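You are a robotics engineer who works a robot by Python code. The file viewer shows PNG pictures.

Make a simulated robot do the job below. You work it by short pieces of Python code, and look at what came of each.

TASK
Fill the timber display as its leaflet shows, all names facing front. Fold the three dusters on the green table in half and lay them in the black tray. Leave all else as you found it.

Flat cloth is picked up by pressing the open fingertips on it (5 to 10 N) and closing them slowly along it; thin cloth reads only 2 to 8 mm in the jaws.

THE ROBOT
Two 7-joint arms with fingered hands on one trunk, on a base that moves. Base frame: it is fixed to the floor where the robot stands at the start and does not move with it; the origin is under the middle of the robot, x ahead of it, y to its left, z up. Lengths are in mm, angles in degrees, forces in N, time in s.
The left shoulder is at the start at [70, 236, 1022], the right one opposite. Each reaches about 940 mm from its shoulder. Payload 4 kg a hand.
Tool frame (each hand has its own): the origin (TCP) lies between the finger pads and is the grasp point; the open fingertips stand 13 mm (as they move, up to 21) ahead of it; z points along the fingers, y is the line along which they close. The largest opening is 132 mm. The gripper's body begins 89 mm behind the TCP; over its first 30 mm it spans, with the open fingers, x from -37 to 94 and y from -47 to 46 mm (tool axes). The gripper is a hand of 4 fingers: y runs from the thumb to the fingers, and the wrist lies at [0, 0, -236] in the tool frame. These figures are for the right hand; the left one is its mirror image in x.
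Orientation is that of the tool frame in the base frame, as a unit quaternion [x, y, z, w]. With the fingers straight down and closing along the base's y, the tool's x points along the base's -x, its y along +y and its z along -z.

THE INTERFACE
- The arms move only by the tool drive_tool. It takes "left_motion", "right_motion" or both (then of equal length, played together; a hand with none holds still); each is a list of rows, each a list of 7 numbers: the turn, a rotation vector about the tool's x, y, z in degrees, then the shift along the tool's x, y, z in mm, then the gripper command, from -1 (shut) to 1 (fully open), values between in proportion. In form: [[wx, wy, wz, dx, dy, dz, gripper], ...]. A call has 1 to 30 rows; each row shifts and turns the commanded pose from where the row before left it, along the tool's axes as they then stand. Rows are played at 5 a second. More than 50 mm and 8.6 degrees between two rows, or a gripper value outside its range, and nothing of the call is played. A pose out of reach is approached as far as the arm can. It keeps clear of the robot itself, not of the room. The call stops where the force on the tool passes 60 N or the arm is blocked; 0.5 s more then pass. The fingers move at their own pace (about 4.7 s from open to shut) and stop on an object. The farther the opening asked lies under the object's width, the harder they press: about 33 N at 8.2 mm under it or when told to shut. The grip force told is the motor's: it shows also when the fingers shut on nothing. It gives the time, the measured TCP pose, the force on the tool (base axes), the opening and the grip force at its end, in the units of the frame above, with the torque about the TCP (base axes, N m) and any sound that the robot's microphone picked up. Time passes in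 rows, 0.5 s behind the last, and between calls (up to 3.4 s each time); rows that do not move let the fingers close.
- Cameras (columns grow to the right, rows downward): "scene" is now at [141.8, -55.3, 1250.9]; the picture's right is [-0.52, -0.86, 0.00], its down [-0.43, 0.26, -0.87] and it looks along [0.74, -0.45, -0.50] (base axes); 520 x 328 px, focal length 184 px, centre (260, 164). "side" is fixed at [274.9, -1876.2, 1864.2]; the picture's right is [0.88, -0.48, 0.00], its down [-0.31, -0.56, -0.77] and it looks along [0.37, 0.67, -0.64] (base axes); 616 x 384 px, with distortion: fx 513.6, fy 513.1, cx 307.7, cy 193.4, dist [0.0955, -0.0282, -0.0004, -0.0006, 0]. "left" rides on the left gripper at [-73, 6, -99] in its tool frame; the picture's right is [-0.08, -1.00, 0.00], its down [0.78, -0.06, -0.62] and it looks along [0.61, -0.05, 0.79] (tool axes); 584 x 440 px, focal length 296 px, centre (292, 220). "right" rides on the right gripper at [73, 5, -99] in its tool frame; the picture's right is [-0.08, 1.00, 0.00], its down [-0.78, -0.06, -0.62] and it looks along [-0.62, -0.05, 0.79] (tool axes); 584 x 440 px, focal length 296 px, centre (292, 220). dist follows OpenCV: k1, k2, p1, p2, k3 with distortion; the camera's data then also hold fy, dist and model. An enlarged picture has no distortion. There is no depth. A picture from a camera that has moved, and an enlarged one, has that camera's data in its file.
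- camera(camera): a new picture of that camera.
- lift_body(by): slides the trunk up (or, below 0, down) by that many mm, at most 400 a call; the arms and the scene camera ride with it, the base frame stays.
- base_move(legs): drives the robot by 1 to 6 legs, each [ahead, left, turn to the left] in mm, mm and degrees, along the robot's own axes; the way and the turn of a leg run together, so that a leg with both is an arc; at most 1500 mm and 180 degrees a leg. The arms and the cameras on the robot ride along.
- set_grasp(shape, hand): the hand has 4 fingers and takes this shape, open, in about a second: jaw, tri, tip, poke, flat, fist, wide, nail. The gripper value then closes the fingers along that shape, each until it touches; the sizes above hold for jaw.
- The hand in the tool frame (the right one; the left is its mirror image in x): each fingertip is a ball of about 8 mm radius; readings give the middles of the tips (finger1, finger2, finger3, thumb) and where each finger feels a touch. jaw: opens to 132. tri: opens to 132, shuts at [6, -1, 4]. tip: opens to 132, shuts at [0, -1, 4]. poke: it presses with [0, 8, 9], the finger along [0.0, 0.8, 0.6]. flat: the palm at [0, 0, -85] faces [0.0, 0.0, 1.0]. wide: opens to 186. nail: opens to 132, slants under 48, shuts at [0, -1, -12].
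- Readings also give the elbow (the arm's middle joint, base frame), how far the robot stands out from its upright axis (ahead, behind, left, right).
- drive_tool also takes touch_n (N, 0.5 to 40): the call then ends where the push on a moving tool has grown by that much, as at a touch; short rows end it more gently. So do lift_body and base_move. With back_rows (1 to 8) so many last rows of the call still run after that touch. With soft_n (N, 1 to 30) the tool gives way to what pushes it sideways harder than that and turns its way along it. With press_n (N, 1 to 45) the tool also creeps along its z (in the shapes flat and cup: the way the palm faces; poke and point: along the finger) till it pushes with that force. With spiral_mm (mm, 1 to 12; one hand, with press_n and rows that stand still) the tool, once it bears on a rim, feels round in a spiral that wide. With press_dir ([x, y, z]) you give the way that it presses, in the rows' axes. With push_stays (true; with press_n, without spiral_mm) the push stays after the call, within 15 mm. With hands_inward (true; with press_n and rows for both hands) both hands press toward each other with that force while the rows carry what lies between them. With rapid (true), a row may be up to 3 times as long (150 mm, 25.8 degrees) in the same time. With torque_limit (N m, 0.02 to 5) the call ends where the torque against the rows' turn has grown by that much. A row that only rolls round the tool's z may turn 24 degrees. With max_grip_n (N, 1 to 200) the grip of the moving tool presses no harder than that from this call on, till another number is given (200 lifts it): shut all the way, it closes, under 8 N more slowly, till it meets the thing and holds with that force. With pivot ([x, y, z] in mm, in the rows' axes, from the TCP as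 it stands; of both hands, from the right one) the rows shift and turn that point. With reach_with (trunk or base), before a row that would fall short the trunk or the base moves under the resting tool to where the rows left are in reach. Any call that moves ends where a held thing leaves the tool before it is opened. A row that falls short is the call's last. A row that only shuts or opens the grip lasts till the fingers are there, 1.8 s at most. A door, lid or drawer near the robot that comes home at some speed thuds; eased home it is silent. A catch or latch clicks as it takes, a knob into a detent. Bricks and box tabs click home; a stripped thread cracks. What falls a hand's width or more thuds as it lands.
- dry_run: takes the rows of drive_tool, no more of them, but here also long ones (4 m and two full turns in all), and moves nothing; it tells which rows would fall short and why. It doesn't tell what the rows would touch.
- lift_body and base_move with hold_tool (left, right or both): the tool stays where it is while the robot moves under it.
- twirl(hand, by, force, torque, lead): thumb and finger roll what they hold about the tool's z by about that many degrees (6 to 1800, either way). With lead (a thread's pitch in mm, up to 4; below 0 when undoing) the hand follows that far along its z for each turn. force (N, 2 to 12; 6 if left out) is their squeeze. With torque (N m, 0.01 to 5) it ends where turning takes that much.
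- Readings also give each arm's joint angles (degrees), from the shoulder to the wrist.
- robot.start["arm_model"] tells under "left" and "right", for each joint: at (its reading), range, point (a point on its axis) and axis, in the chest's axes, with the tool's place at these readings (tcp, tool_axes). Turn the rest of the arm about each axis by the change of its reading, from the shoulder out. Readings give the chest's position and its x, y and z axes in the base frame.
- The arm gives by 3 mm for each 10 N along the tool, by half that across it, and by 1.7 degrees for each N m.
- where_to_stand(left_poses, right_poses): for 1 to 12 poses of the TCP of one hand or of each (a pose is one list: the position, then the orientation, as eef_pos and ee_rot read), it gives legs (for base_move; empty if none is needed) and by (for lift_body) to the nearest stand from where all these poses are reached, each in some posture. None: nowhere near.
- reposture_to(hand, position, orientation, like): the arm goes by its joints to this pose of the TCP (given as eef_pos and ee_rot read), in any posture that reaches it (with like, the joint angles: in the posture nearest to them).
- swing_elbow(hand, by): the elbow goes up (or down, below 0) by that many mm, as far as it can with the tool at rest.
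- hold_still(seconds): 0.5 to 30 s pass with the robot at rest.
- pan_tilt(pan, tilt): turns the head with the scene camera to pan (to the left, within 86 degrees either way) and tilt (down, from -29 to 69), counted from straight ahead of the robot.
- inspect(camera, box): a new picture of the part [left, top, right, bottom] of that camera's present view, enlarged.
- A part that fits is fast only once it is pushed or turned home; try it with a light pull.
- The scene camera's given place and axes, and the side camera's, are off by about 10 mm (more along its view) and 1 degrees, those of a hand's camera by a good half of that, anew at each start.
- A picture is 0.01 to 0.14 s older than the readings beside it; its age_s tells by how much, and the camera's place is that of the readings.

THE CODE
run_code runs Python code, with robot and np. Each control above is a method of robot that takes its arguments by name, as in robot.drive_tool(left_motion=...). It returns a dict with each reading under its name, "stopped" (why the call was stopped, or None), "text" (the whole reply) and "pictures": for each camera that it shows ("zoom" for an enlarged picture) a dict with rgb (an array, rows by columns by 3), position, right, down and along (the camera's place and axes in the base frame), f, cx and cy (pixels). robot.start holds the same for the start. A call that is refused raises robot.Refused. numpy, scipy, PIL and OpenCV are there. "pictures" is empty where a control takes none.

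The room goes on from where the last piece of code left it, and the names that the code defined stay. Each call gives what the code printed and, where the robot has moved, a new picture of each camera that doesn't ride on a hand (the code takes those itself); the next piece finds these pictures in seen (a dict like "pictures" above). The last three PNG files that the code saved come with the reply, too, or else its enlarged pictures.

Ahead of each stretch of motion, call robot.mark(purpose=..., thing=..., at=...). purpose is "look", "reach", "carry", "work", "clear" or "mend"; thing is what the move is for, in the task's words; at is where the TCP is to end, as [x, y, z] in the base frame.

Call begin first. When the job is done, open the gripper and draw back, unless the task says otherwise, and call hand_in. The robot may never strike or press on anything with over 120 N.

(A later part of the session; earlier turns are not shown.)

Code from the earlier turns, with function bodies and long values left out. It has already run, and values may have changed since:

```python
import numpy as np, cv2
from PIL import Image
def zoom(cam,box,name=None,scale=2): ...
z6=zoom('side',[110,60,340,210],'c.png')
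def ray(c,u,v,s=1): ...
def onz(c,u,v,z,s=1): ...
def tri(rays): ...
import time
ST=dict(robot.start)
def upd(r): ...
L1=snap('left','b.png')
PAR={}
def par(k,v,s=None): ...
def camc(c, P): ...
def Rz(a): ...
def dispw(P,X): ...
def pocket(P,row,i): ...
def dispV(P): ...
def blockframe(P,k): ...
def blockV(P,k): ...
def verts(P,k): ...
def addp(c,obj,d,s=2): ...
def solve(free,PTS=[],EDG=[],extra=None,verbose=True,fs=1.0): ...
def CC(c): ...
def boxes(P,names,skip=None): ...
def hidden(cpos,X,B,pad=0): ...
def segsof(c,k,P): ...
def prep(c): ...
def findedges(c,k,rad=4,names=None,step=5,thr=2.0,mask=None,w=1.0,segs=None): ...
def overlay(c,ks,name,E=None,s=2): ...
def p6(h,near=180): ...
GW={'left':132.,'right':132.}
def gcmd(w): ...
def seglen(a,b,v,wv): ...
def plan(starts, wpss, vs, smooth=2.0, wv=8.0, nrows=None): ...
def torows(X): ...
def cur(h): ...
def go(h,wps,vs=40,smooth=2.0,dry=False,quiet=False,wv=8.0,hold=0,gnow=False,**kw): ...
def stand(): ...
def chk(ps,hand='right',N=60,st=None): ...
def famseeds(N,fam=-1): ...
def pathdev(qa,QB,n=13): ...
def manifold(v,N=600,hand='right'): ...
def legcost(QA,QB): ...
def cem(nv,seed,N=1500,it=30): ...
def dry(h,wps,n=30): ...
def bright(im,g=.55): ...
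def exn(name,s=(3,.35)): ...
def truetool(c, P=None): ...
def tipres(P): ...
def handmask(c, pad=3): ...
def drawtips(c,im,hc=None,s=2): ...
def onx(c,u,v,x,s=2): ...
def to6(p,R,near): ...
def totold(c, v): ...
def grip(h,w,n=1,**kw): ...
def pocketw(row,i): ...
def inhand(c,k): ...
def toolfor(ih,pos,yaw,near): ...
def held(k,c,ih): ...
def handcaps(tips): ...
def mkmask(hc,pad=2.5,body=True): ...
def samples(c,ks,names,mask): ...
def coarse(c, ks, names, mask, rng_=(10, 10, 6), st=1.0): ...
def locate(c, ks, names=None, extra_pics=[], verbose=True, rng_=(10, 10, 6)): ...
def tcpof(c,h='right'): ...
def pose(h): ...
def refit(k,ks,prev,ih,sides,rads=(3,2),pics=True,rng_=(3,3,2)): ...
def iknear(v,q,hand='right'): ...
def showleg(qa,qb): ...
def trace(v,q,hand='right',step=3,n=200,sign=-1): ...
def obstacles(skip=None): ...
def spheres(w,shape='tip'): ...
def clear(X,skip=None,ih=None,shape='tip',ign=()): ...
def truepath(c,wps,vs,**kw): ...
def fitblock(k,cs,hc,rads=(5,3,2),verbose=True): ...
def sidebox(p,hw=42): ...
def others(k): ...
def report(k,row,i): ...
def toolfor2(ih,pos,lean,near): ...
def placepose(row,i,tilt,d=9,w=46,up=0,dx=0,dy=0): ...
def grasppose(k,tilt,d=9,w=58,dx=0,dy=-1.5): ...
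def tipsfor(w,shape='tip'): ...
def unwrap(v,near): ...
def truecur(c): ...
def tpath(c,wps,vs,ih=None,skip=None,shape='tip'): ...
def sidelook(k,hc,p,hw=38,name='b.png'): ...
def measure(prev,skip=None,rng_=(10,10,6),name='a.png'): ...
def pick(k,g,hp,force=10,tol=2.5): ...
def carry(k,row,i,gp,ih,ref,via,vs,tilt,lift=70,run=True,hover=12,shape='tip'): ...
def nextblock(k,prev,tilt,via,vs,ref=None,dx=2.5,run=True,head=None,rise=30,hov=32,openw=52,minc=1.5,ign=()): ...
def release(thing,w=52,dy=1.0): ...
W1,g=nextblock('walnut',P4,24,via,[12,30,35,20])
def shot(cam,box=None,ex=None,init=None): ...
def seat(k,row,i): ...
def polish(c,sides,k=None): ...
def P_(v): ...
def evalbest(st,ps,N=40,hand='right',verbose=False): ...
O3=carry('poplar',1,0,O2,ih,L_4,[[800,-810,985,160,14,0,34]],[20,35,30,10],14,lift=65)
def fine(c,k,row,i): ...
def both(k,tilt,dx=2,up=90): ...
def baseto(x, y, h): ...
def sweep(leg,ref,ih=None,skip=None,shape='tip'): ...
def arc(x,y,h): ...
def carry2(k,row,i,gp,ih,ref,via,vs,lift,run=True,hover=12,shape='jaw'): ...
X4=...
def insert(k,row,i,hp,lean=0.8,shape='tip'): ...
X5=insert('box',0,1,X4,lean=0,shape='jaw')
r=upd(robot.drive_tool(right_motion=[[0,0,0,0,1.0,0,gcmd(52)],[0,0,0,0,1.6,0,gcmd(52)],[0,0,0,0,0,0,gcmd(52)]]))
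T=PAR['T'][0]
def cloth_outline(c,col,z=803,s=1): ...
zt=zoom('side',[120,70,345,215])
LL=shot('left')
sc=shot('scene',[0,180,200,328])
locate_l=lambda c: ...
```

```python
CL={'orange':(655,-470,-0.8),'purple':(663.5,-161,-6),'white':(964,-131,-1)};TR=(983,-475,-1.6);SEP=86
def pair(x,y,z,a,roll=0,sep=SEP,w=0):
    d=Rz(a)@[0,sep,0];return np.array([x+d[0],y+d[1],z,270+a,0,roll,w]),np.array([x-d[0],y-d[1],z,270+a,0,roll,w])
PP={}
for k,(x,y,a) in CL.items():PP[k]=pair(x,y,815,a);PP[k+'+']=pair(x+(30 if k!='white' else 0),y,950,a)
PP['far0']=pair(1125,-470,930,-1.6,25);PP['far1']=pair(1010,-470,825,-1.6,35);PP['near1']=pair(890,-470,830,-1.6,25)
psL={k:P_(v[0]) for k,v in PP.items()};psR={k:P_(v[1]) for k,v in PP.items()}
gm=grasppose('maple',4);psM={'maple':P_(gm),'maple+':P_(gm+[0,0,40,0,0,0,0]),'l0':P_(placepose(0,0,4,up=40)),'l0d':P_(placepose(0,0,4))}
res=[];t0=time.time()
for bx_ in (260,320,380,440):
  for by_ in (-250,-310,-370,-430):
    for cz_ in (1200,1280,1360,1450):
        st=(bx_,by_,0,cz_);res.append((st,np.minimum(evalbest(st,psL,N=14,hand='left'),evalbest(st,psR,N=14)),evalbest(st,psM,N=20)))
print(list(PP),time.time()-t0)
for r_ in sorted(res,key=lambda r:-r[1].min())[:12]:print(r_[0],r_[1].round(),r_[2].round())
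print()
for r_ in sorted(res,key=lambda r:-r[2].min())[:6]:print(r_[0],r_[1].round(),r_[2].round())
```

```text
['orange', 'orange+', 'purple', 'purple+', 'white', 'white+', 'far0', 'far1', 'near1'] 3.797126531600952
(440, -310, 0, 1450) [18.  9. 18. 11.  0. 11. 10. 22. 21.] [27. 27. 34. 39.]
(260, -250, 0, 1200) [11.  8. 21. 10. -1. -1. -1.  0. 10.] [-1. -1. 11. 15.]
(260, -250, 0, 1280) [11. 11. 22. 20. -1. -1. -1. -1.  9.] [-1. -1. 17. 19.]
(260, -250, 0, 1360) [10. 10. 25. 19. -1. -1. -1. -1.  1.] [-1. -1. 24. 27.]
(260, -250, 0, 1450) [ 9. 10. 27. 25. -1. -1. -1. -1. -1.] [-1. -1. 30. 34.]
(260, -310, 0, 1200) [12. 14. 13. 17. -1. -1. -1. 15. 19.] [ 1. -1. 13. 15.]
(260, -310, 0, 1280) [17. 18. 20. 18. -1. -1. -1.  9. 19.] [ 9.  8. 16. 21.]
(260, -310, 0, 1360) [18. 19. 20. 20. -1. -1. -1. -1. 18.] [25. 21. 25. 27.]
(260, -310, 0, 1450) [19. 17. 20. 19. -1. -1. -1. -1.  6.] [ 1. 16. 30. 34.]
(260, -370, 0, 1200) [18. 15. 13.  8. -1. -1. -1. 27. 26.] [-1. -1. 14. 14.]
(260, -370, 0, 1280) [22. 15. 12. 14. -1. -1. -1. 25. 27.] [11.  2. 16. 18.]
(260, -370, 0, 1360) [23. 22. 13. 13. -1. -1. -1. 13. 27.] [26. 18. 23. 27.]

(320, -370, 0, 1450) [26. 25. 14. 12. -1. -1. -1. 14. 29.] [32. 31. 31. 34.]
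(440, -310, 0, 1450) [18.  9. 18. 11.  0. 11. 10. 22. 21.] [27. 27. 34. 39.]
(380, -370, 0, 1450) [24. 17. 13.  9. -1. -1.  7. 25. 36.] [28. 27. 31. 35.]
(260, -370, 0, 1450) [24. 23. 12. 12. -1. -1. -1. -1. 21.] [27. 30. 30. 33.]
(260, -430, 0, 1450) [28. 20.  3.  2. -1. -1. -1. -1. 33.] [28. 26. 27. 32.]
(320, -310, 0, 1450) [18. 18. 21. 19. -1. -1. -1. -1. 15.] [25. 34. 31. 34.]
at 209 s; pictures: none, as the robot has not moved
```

```python
for st in [(400,-380,0,1450),(420,-380,0,1450),(440,-380,0,1450),(420,-420,0,1450),(420,-340,0,1450),(420,-380,0,1400),(420,-300,0,1400),(450,-280,0,1400),(450,-250,0,1420)]:
    print(st,evalbest(st,psL,N=40,hand='left').round(),evalbest(st,psR,N=40).round(),evalbest(st,psM,N=60).round())
gm=grasppose('maple',4,w=62,dx=0,dy=-.5)
c=truecur(X5);leg=arc(420,-380,0);print(c,leg)
# the hand's pose before the drive that ends near MAPLE after it
b=np.array(ST['robot x, y, heading']);want=np.array([600,-1000,0]);rel=want-[420,-380,0];pre=Rz(b[2])@rel+[b[0],b[1],0];print(pre)
```

```text
(400, -380, 0, 1450) [25. 23. 35. 17. 33. 27. 17. 30. 36.] [34. 15. 12.  9. -1. -1. 41. 55. 50.] [24. 27. 32. 36.]
(420, -380, 0, 1450) [25. 21. 33. 15. 34. 27. 20. 31. 37.] [32. 12. 13.  8. -1. -1. 40. 50. 47.] [22. 26. 32. 36.]
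(440, -380, 0, 1450) [24. 20. 31. 12. 32. 27. 26. 35. 39.] [31. 10. 12.  7. -1. -1. 40. 53. 44.] [21. 27. 32. 37.]
(420, -420, 0, 1450) [26. 22. 35. 16. 35. 27. 29. 39. 44.] [31. 14.  9.  3. -1. -1. 39. 51. 48.] [20. 25. 31. 35.]
(420, -340, 0, 1450) [21. 17. 33. 13. 34. 26. 12. 26. 30.] [31. 11. 17. 12. -1.  1. 41. 49. 46.] [29. 29. 33. 37.]
(420, -380, 0, 1400) [21. 21. 25.  7. 31. 23. 25. 37. 30.] [23.  5.  9.  7. -1. -1. 36. 39. 39.] [28. 33. 26. 30.]
(420, -300, 0, 1400) [14. 12. 24.  6. 31. 24.  7. 24. 26.] [22.  4. 17. 16.  1. 13. 38. 54. 37.] [37. 38. 27. 33.]
(450, -280, 0, 1400) [11.  8. 21.  2. 31. 24. 10. 20. 20.] [20.  0. 18. 15. 15. 18. 38. 49. 33.] [40. 39. 27. 34.]
(450, -250, 0, 1420) [ 9.  5. 26.  6. 30. 25.  0. 17. 16.] [24.  4. 21. 19. 18. 22. 42. 49. 37.] [24. 33. 31. 37.]
[ 816.1 -834.7  889.   177.8    8.6   -0.8   52. ] [-2.921835333109584, 441.63667519612335, -7.5]
[  711.2 -1411.7     0. ]
at 209 s; pictures: none, as the robot has not moved
```

```python
c=truecur(X5);w0=[c+[-3,0,28,0,0,0,0],c+[-60,-50,58,-15,-4,0,8]];print(tpath(X5,w0,[12,25],shape='jaw')[:4]);r=dry('right',[totold(X5,w) for w in w0]);assert 'every row' in r['text']
go('right',[totold(X5,w) for w in w0],[12,25],smooth=1.5)
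robot.mark(purpose='reach',thing='MAPLE block',at=[round(x) for x in gm[:3]])
leg=arc(410,-390,0)
r=upd(robot.base_move(legs=[leg],hold_tool='right'));print(r['stopped'],ST['time_s'],ST['robot x, y, heading'],stand(),cur('right'),ST['right_joint angles'])
bx,by,bh,cz=stand();o=np.array([bx,by,cz]);Rb=Rz(bh)
M0=measure(X5,rng_=(14,14,8));polish(M0,[shot(*sidebox(pocketw(0,2)+[30,0,40],70))])
```

```text
[(0.5, 'thumb', 'box', 21), (3.4, 'thumb', 'oak', 0), (3.7, 'f3', 'step2', 0), (4.0, 'f2', 'box', 23)]
every row is in reach
right t 210.8 rows 8 stop: None | at [ 748.3 -885.4  946.3  164.     4.5    0.1] err [ 0.2  0.2  0.2 -0.2  0.1 -0.2] F [-0.5, -0.1, -0.4] w 58.9 gf 0.2 q [  75.   20. -119.  126.  -73.  -34.  128.]
None 220.1 [406.5, -389.4, -0.4] (np.float64(412.0), np.float64(-391.5), np.float64(-0.42398102944275956), np.float64(1450.8)) [ 745.9 -888.4  946.1  163.7    4.3   -0.    60. ] [83.8, 87.6, -122.2, 109.5, -49.5, -14.7, 32.9]
n 285 rms 0.51 med 0.27
coarse [ 3.  9. -2.] 7.1 3.5 ex [-3.35, 5.4, 3.01, 0.72, 0.57, -1.16] tool off [ 5.1 -6.8  2.4]
n 469 rms 0.44 med 0.23
bog off [  0.6  -0.9 -16.2] yaw 0.3 tilt [0. 0.]
plum off [ -0.7  -0.7 -16.2] yaw -0.3 tilt [-0. -0.]
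walnut off [ -0.2  -0.5 -16.3] yaw 0.2 tilt [ 0. -0.]
larch off [ -0.2  -0.6 -16.1] yaw -0.2 tilt [ 0. -0.]
poplar off [ -0.1  -0.2 -16. ] yaw 0.0 tilt [ 0. -0.]
padauk off [ -0.4  -0.3 -16.1] yaw -0.4 tilt [ 0. -0.]
cherry off [ -0.1  -0.2 -16.2] yaw -0.3 tilt [ 0. -0.]
oak off [  0.4  -0.3 -16. ] yaw -0.1 tilt [-0.  0.]
box off [ -0.6  -0.4 -16.1] yaw 0.0 tilt [ 0. -0.]
at 220 s; pictures: scene, side, a.png
```

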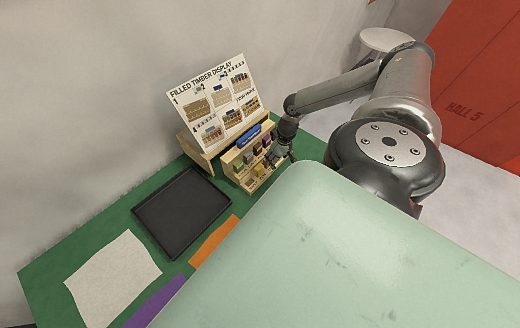

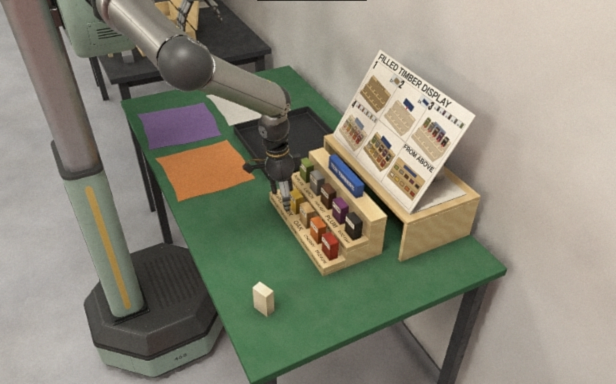

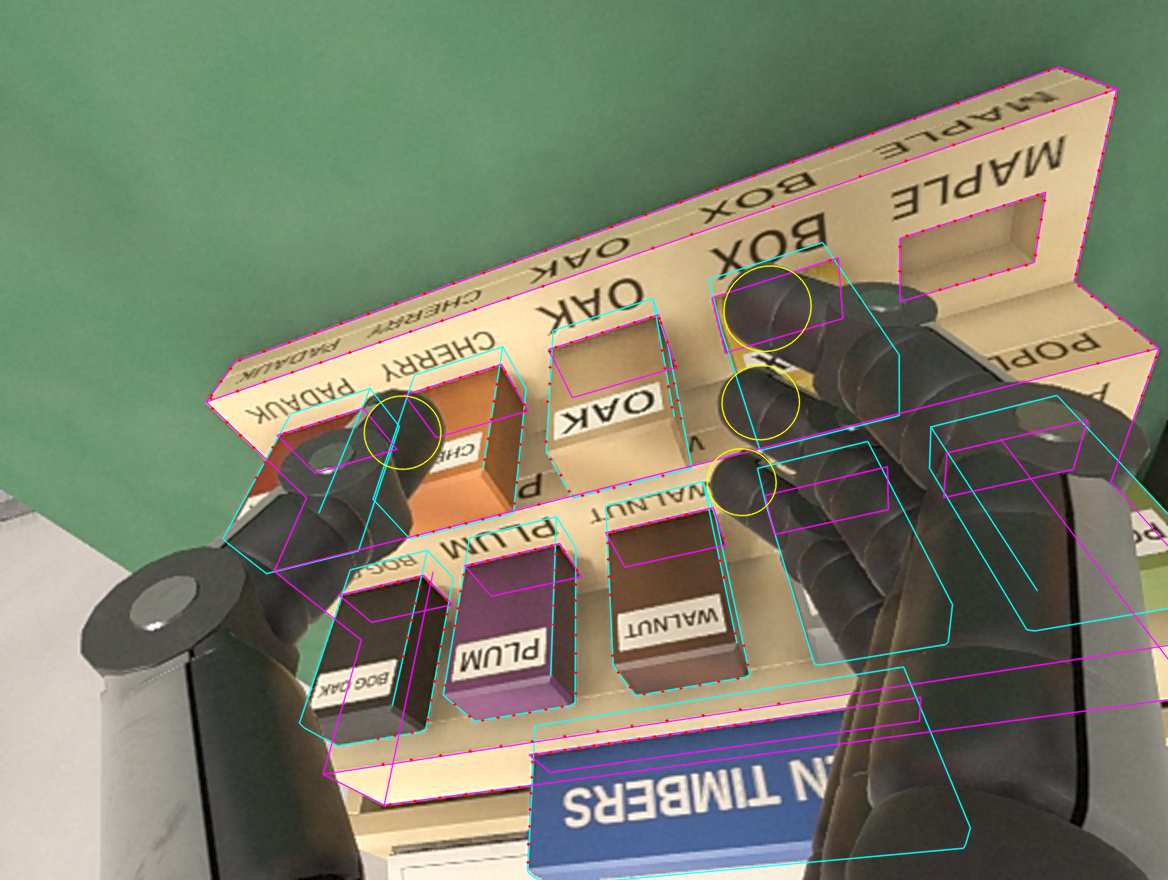

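```python
wps=[[600,-1085,925,40,4,0,62],gm+[0,0,28,0,0,0,0]];print(tpath(M0,wps+[gm],[35,18,10],shape='jaw')[:5])
r=dry('right',[totold(W1,w) for w in wps+[gm,gm+[0,0,35,0,0,0,0]]]);assert 'every row' in r['text']
go('right',[totold(W1,w) for w in wps],[35,18],wv=8.4)
M1=measure(W1,rng_=(12,12,8));print('err',to6(*truetool(M1),gm[3])-wps[-1][:6]);sidelook('maple',M1,[582,-1109,880]);
```

```text
[(6.7, 'thumb', 'maple', 83), (7.7, 'f2', 'maple', 82), (10.5, 'f1', 'maple', 81), (10.6, 'f3', 'maple', 90)]
every row is in reach
right t 225.0 rows 19 stop: None | at [  580.3 -1100.    900.9    22.1     5.5     1.4] err [1.1 0.9 0.5 0.2 0.4 0. ] F [-0.5, -0.1, -0.3] w 60.6 gf 0.0 q [  75.   94. -131.   77.  -40.   10.  145.]
n 44 rms 0.12 med 0.09
coarse [2. 1. 2.] 8.0 1.8 ex [8.01, 4.48, -0.67, -0.92, -0.47, -1.84] tool off [ 1.5 -9.2  2. ]
err [-0.8  0.1 -0.9  0.   0.7 -0.2]
at 225 s; pictures: scene, side, a.png, b.png
```

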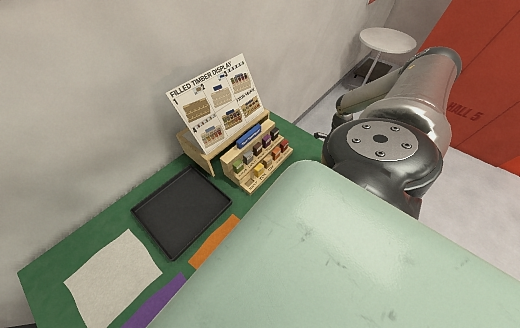

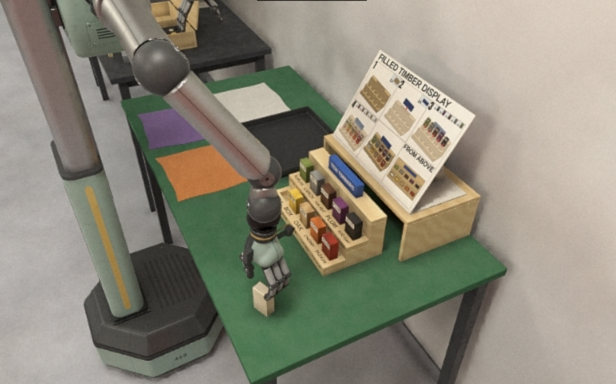

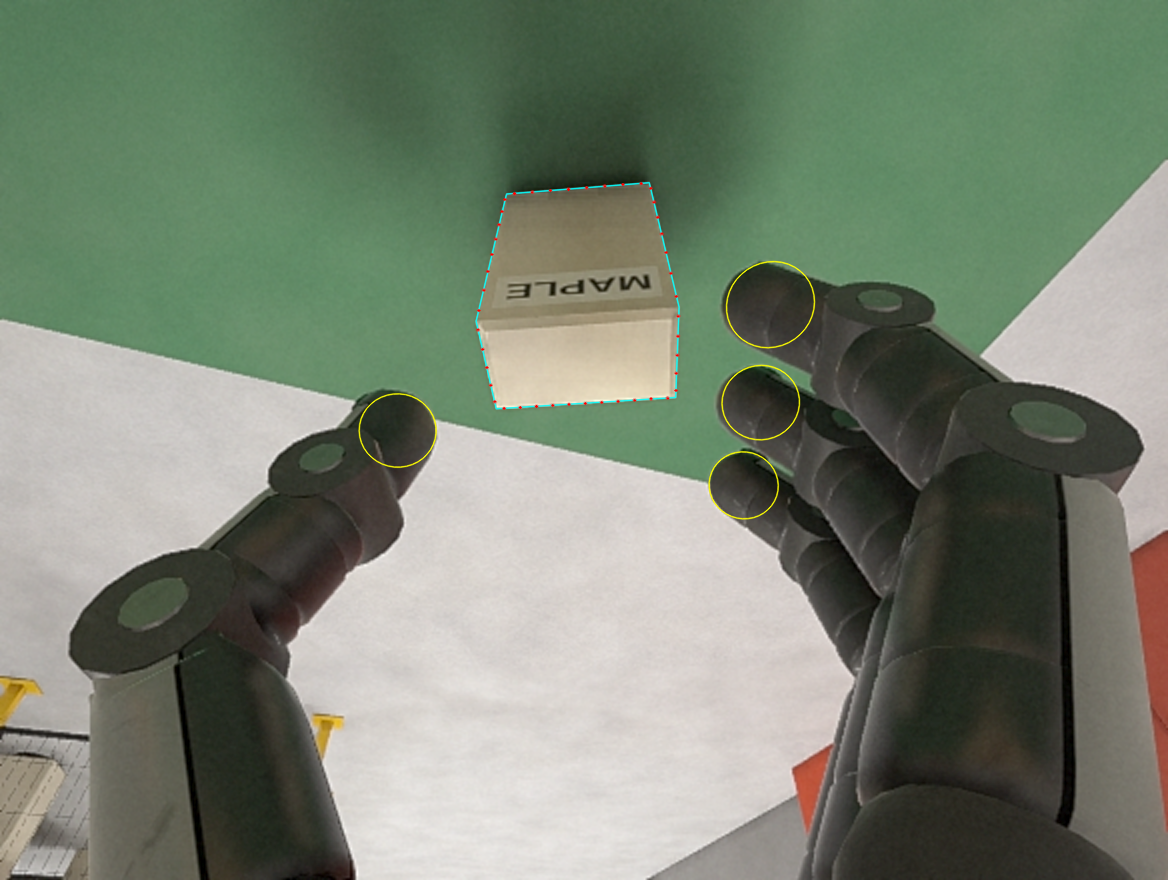

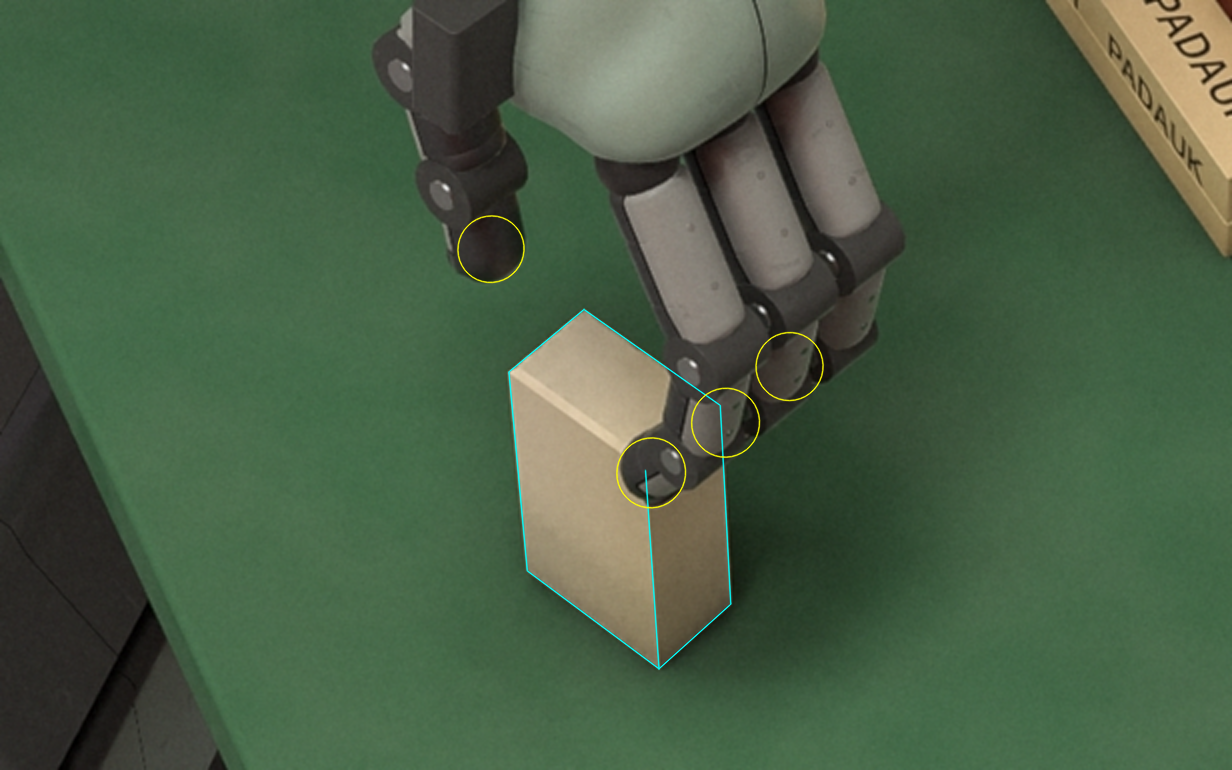

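```python
gm=grasppose('maple',4,w=62,dx=0,dy=0.3)
go('right',[totold(M1,gm)],10,smooth=1.5)
M2=measure(M1,rng_=(3,3,4),name=None);e=to6(*truetool(M2),gm[3])-gm[:6];print('grasp err',e)
assert abs((Rz(-gm[3])@e[:3])[0])<1.3 and np.abs(e[:3]).max()<2.5
grip('right',34,2,max_grip_n=10)
assert ST['right_gripper_force']>6
M3=shot('right',init=M2);ih=inhand(M3,'maple');held('maple',M3,ih);sd=shot(*sidebox([582,-1109,860],38));E=fitblock('maple',[M3,sd],M3);ih=inhand(M3,'maple');print('in hand',ih[0],PAR['maple'])
M4=carry2('maple',0,0,M3,ih,O3,[[755,-790,935,165,4,0]],[16,40,25,10],30)
```

```text
right t 226.2 rows 5 stop: None | at [  581.1 -1100.3   874.3    22.      4.7     1.6] err [ 0.3 -0.9  0.5 -0.  -0.1 -0.1] F [-0.5, -0.3, 0.0] w 60.6 gf 0.2 q [  71.   89. -135.   74.  -32.   13.  150.]
n 50 rms 0.24 med 0.12
coarse [-1.  0.  0.] 7.7 3.6 ex [8.51, 4.35, -1.4, -1.02, -0.5, -1.75] tool off [ 2.4 -9.5  2.3]
grasp err [ 1.2 -1.2  0.8  0.  -0.2 -0. ]
right t 227.7 stop None w 36.8 gf 10.4 F [-0.5, -0.2, 0.7] tips [[23.0, 20.7, 4.1], [-0.1, 31.0, 5.9], [-23.2, 21.4, 3.3], [0.8, -26.8, 3.2]] [('right_touch', [None, [-0.3, 26.8, 5.8], None, [-0.5, -20.3, 2.5]])]
n 72 rms 0.44 med 0.20
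in hand [ 4.2 -0.3 74.6] [  582.7 -1110.1   802.3    21.1     1.1     0.3]
[ 819.1 -767.8  919.1  178.     4.    -1.3   34. ] [(12.4, 'load', 'step1', 90), (13.6, 'load', 'box', 76), (15.5, 'load', 'step2', 90), (17.1, 'thumb', 'box', 90)]
every row is in reach
right t 234.0 rows 26 stop: None | at [ 814.3 -761.2  916.   179.2    3.4   -1. ] err [ 0.6  0.4  1.1 -0.2  0.1 -0.2] F [-0.4, 0.1, -0.8] w 36.5 gf 8.9 q [  72.   66. -111.  107.  -52.  -18.   36.]
   right_touch [None, [0.7, 25.5, 6.1], None, [0.1, -20.4, 3.4]]
[[23.0, 20.7, 4.1], [-0.1, 31.0, 5.9], [-22.8, 21.2, 3.5], [0.8, -26.8, 3.2]]
n 262 rms 0.38 med 0.26
coarse [-2.  0.  2.] 7.7 3.4 ex [-3.83, 6.08, 2.51, 0.54, 0.57, -1.13] tool off [ 6.6 -5.7  2.8]
n 61 rms 0.36 med 0.18
maple off [ 1.5  1.6 10.7] yaw -0.1 tilt [-0.1  0.7]
at 234 s; pictures: scene, side, a.png, b.png
```

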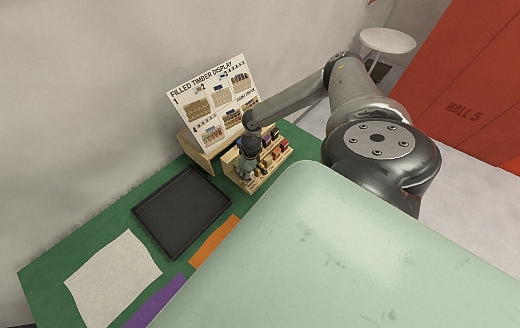

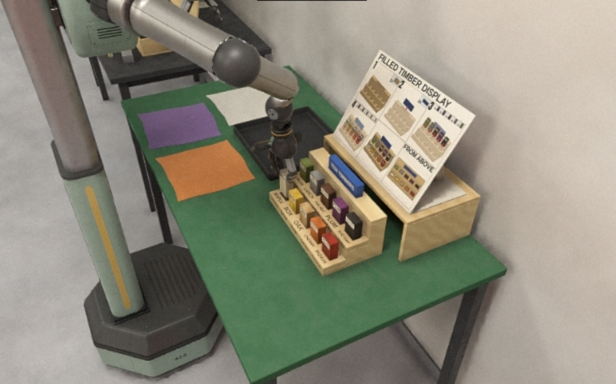

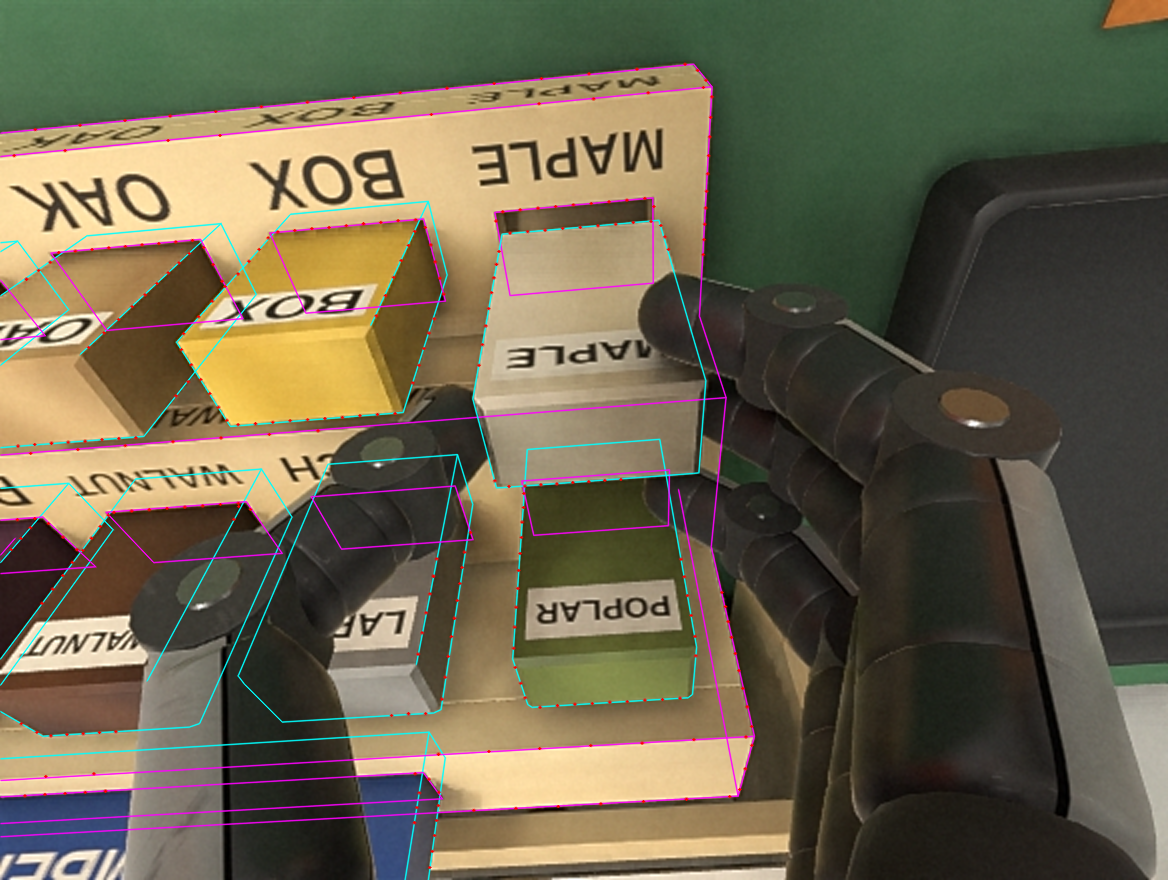

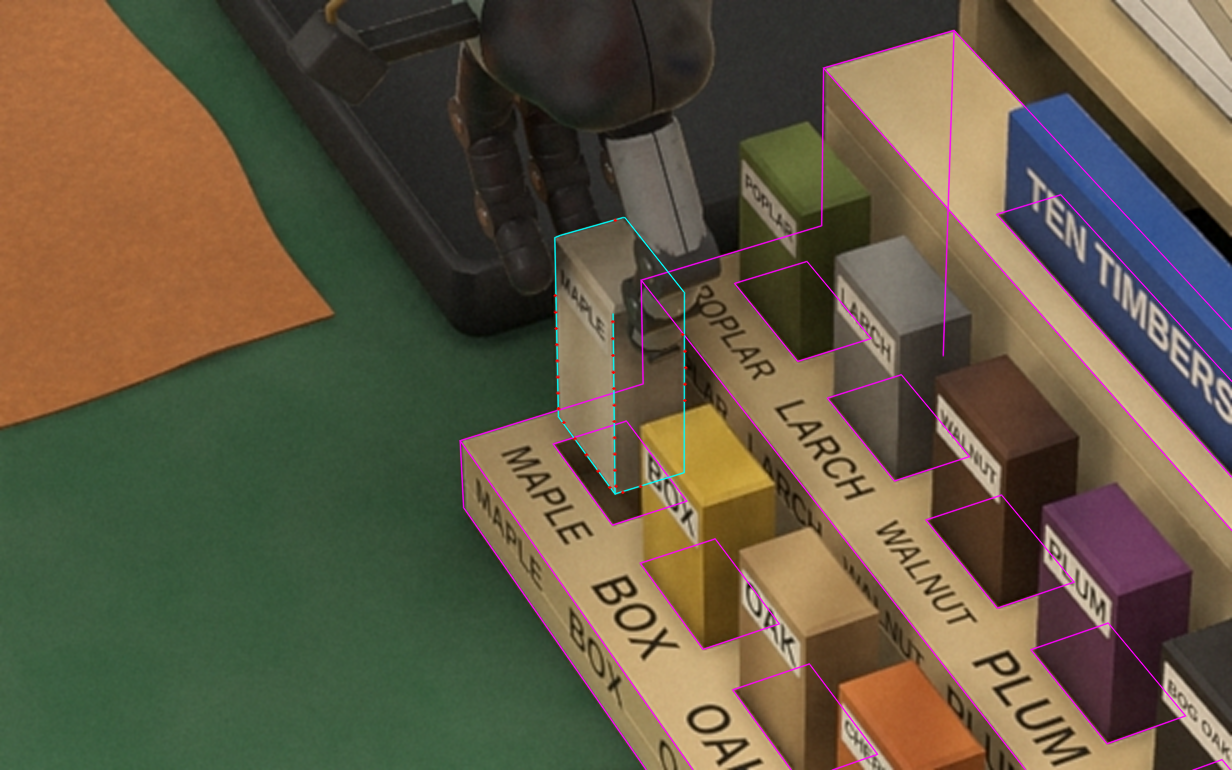

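```python
import inspect as _i
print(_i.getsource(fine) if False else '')
fine(M4,'maple',0,0); M5=insert('maple',0,0,M4,lean=0,shape='jaw')
```

```text
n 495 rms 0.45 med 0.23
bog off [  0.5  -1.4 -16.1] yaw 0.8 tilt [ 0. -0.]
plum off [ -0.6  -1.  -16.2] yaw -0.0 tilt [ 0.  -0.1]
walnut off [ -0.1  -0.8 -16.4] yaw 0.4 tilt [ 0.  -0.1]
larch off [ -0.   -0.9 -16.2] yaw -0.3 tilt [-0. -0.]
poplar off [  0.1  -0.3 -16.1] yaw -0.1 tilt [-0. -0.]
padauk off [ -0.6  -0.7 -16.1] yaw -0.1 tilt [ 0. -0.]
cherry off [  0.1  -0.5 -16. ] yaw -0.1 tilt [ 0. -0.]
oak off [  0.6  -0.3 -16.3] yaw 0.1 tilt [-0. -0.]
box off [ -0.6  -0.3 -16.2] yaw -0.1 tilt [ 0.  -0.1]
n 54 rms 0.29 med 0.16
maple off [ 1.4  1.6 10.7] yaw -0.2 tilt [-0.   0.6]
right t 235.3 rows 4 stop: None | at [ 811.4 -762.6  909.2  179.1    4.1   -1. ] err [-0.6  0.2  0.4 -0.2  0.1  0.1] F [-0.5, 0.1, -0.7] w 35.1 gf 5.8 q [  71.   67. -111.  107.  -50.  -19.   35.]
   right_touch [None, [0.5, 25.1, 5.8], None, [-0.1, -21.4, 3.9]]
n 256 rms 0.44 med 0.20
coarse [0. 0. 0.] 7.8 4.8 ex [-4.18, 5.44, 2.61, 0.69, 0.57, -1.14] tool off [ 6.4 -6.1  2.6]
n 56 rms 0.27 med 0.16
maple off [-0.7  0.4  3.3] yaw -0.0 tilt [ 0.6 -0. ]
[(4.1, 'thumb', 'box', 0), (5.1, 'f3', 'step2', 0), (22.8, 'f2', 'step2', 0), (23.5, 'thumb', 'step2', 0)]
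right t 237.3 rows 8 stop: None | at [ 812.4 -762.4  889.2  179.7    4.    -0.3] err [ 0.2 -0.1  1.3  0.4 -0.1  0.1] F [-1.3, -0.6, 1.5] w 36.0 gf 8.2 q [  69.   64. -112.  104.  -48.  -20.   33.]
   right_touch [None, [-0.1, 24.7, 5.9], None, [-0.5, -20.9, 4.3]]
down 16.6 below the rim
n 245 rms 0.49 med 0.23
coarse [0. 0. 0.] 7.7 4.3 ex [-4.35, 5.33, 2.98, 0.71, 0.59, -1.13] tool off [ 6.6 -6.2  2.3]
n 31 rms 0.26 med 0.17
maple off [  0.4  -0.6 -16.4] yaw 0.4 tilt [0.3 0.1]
at 237 s; pictures: scene, side, a.png, b.png
```

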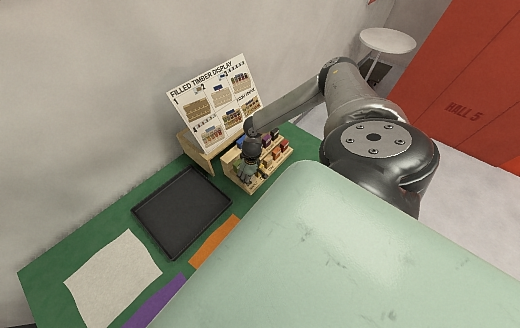

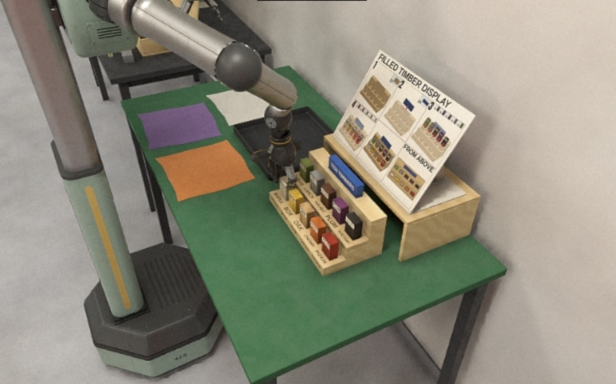

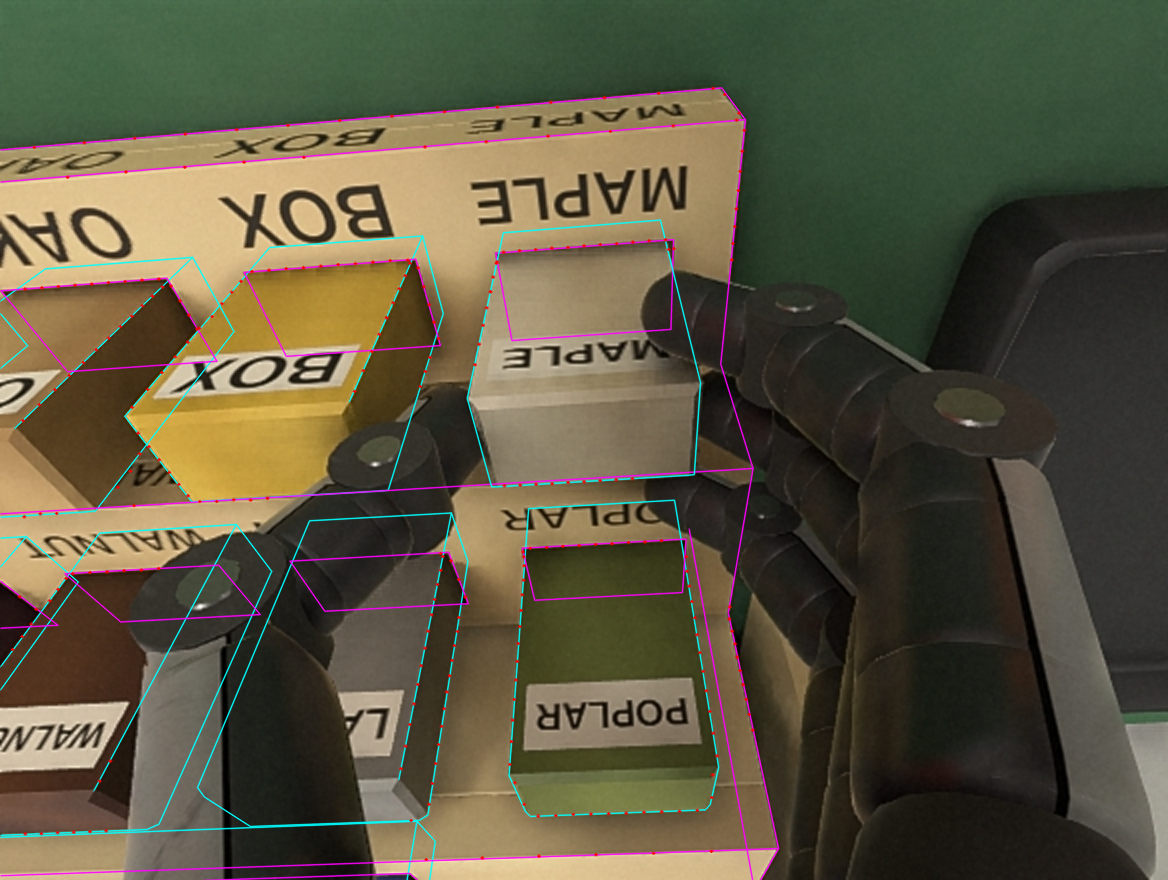

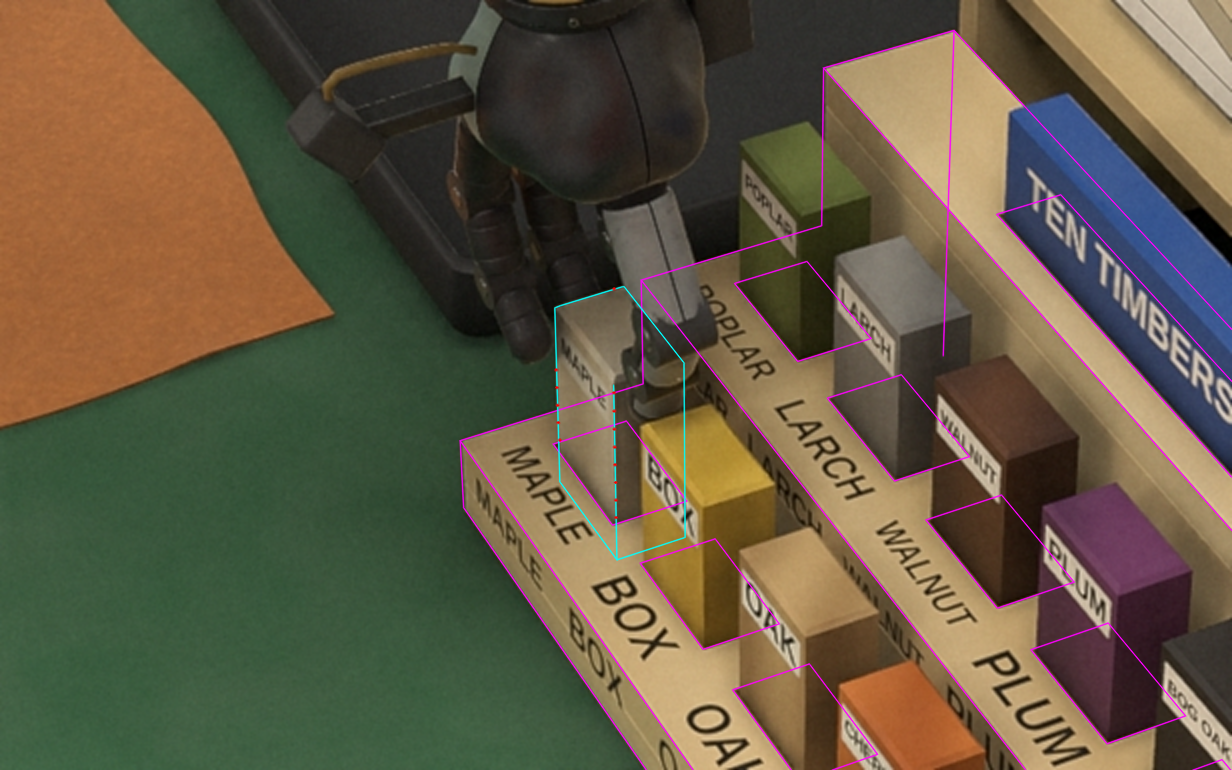

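```python
seat('maple',0,0)
c=cur('right'); print(np.round(c,1))
robot.mark(purpose="clear",thing="MAPLE block",at=[float(c[0]-3),float(c[1]),float(c[2]+45)])
r=robot.drive_tool(right_motion=[[0,0,0,0,1.2,0,gcmd(52)],[0,0,0,0,1.6,0,gcmd(52)],[0,0,0,0,0,0,gcmd(52)]]); upd(r); GW['right']=52
print(r['text'])
M6=measure(M5)
```

```text
[ 812.4 -762.4  889.2  179.7    4.    -0.3   34. ]
time_s: 238.3
left_eef_pos: [839.6, -38.7, 1118.8]
left_ee_rot: [-0.702, 0.712, 0.0, 0.0]
left_ft_force: [0.2, 0.1, 0.1]
left_moment: [-0.03, 0.02, 0.0]
left_grip_width: 131.7
left_gripper_force: 0.0
left_shape: jaw
left_fingertips: [[-23.6, 74.4, 4.8], [0.2, 74.4, 5.2], [23.4, 73.9, 5.0], [0.3, -75.5, 4.4]]
left_joint angles: [121.5, 64.3, -133.1, 120.9, -71.2, 4.0, -38.1]
left_elbow: [640.0, 146.0, 1523.0]
right_eef_pos: [812.8, -759.3, 887.8]
right_ee_rot: [0.002, 0.999, 0.003, 0.034]
right_ft_force: [-0.7, 0.0, 0.0]
right_moment: [0.01, -0.13, 0.01]
right_grip_width: 46.4
right_gripper_force: 0.1
right_shape: jaw
right_fingertips: [[23.0, 27.5, 4.7], [0.1, 35.6, 6.3], [-22.7, 27.8, 5.5], [-0.1, -33.6, 3.2]]
right_joint angles: [68.5, 64.1, -111.6, 103.6, -47.7, -19.9, 33.7]
right_elbow: [636.1, -928.0, 1374.9]
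right joints allow a turn about the tool's z of: [140.0, -210.0]
trunk travel left (down, up): [-931.0, 9.0]
robot x, y, heading: [406.5, -389.4, -0.4]
stands out: [520.0, 290.0, 620.0, 610.0]
chest position: [413.1, -391.0, 1451.2]
chest axes: [[1.0, -0.0074, -0.0029], [0.0074, 1.0, 0.0001], [0.0029, -0.0001, 1.0]]
head pan, tilt: [-50.0, 56.0]
n 268 rms 0.51 med 0.24
coarse [0. 0. 0.] 7.7 3.0 ex [-4.21, 5.67, 2.95, 0.64, 0.63, -1.14] tool off [ 6.7 -6.2  2.5]
at 238 s; pictures: scene, side, a.png
```

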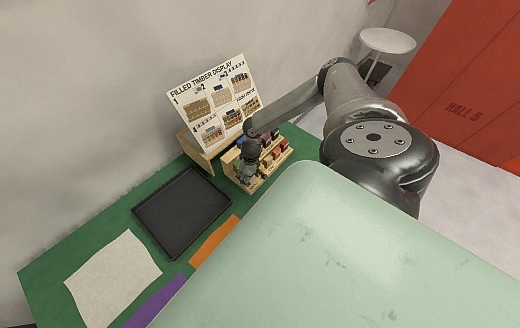

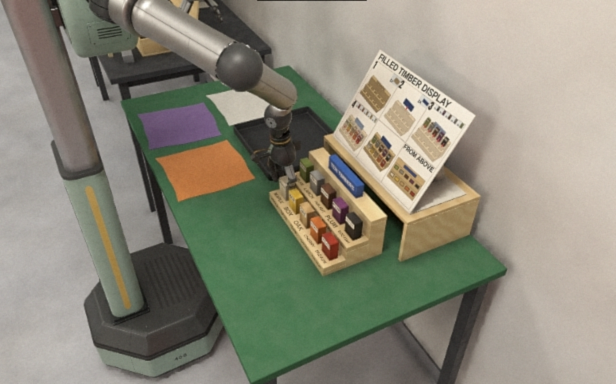

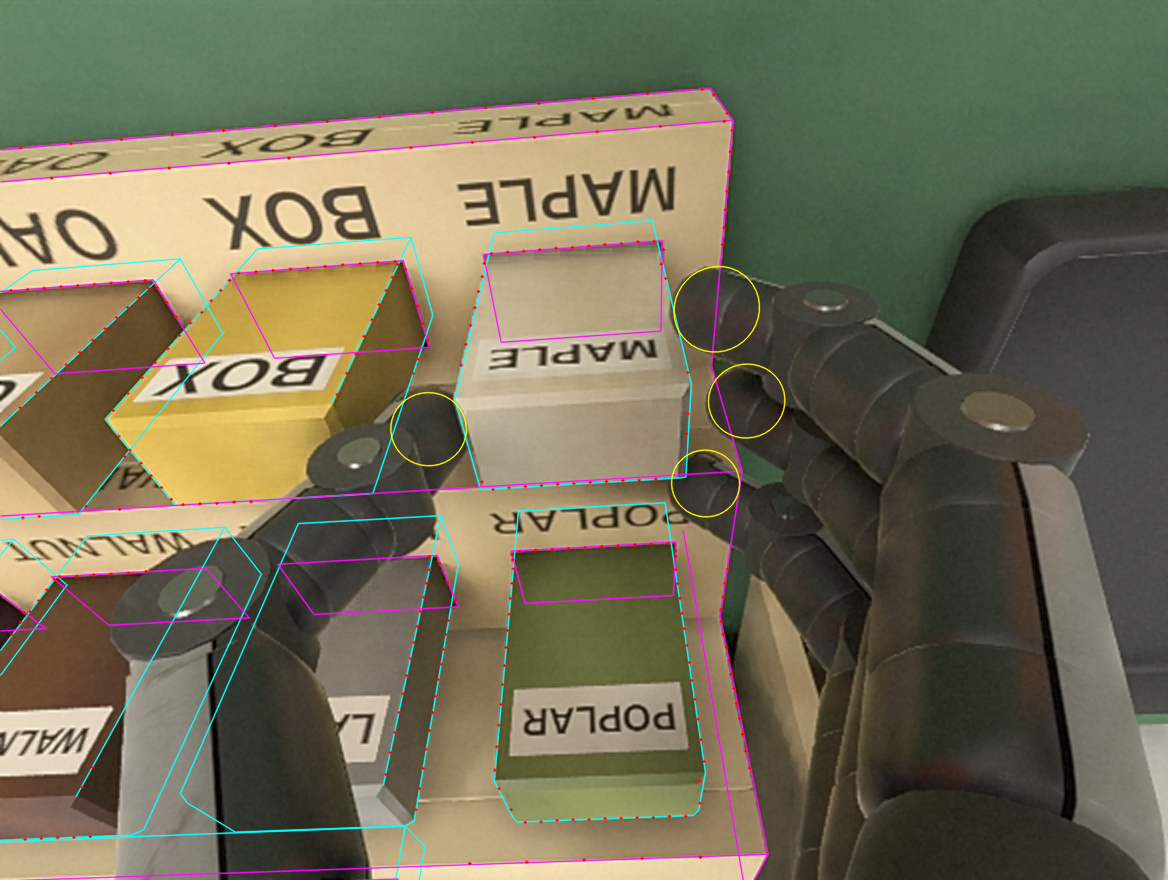

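```python
print(CL, SEP)
c=cur('right');cl=cur('left');print(c,cl)
```

```text
{'orange': (655, -470, -0.8), 'purple': (663.5, -161, -6), 'white': (964, -131, -1)} 86
[ 812.9 -759.3  888.   179.7    4.    -0.4   52. ] [ 839.2  -39.5 1119.   269.2    0.    -0.1  132. ]
at 238 s; pictures: none, as the robot has not moved
```

```python
L0,R0=pair(655,-470,900,-0.8,w=64)
R0t=R0-np.array([6.7,-6.2,2.5,0,0,0,0])
wR=[c+[-3,0,32,0,0,0,0], np.r_[c[:3]+[-25,25,75],c[3]+8,3,0,54], [700,-580,960,255,0,0,64], R0t]
wL=[cl+[-10,-20,-10,0,0,0,-8], cl+[-30,-65,-25,0,0,0,-20], [700,-330,980,269,0,0,72], L0]
tc=truecur(M6)
print(tpath(M6,[np.array(w)+np.r_[tc[:6]-c[:6],0] for w in wR],[20,30,45,35],shape='jaw')[:8])
Xs=go(['left','right'],[wL,wR],[20,30,45,35],dry=True)
# whole sequence
seq=[(655,-470,900,-0.8,0),(655,-470,815,-0.8,0),(680,-470,880,-0.8,0),(720,-470,960,-0.8,0),(1120,-475,960,-1.6,20),(1120,-475,930,-1.6,30),(1010,-475,828,-1.6,30),(985,-475,900,-1.6,20)]
for hnd,k in (('left',0),('right',1)):
    ps={str(i):P_(pair(x,y,z,a,r)[k]) for i,(x,y,z,a,r) in enumerate(seq)}
    print(hnd);evalbest(stand(),ps,hand=hnd,verbose=True)
```

```text
[(1.2, 'thumb', 'maple', 7), (2.9, 'f3', 'step2', 0), (3.3, 'f2', 'maple', 8), (3.4, 'thumb', 'box', 0), (6.4, 'f3', 'maple', 7), (7.1, 'f1', 'maple', 0), (21.4, 'f2', 'step2', 0), (21.6, 'thumb', 'step2', 0)]
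17 rows; every row is in reach
left fingertips at the last pose, as now bent (base frame): [[583.0, -359.0, 894.0], [583.0, -382.0, 894.0], [582.0, -405.0, 894.0], [733.0, -384.0, 896.0]]
right fingertips at the last pose, as now bent (base frame): [[619.0, -572.0, 893.0], [611.0, -549.0, 892.0], [620.0, -526.0, 893.0], [681.0, -551.0, 894.0]]
left
0 [  73.    2. -125.  113.  -63.  -29.   19.] 21
1 [  57.    6. -122.   98.  -59.  -37.   -0.] 25
2 [  71.    4. -124.  107.  -61.  -28.   11.] 23
3 [  86.    3. -123.  115.  -61.  -17.   18.] 23
4 [ 68.  -3. -82.  34. -57. -29. -66.] 20
5 [ 64.   3. -90.  48. -43. -36. -62.] 26
6 [ 47.  10. -89.  62. -27. -49. -71.] 33
7 [  71.    7. -110.   72.  -54.  -29.  -29.] 30
right
0 [  64.   38. -119.  125.  -63.  -42.   -7.] 19
1 [  49.   39. -112.  110.  -51.  -45.  -28.] 33
2 [  63.   38. -117.  120.  -59.  -39.  -14.] 24
3 [  78.   37. -118.  127.  -66.  -28.   -3.] 17
4 [  80.   18. -112.   60.  -49.  -10.  -45.] 35
5 [ 67.  25. -98.  66. -40. -30. -58.] 44
6 [ 47.  31. -90.  76. -24. -43. -72.] 54
7 [  70.   32. -108.   87.  -47.  -31.  -40.] 37
at 238 s; pictures: scene, side
```

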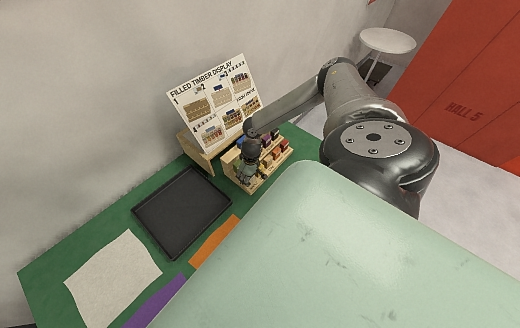

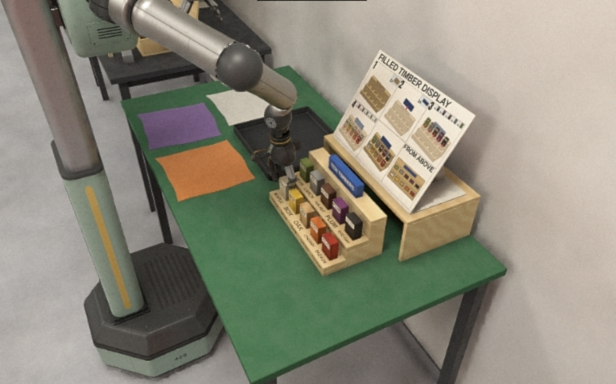

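```python
robot.mark(purpose="reach",thing="orange duster",at=[float(x) for x in R0t[:3]])
wR=[c+[-2,0,34,0,0,0,0], np.r_[c[:3]+[-25,25,75],c[3]+8,3,0,54], [700,-580,960,255,0,0,64], R0t]
go(['left','right'],[wL,wR],[17,30,45,35],hold=1)
OR=shot('right',init=M6);OL=shot('left')
Image.fromarray(np.hstack([OL['rgb'],OR['rgb']])).resize((2336//3*2,880//3*2),Image.LANCZOS).save('a.png')
z=zoom('side',[100,70,380,245],'b.png')
```

```text
left t 243.2 rows 19 stop: None | at [ 656.2 -383.3  898.5  269.2    0.2    0.2] err [-0.   0.7 -1.5 -0.   0.2  0.2] F [0.0, 0.0, 0.3] w 63.5 gf 0.0 q [  74.    1. -127.  113.  -62.  -29.   20.]
right t 243.2 rows 19 stop: None | at [ 647.3 -550.6  897.3  269.1    0.4   -0.1] err [ 0.2 -0.8 -0.2 -0.1  0.4 -0.1] F [-0.5, -0.3, -0.3] w 63.2 gf 0.1 q [  65.   35. -121.  126.  -61.  -42.   -5.]
at 243 s; pictures: scene, side, a.png, b.png
```

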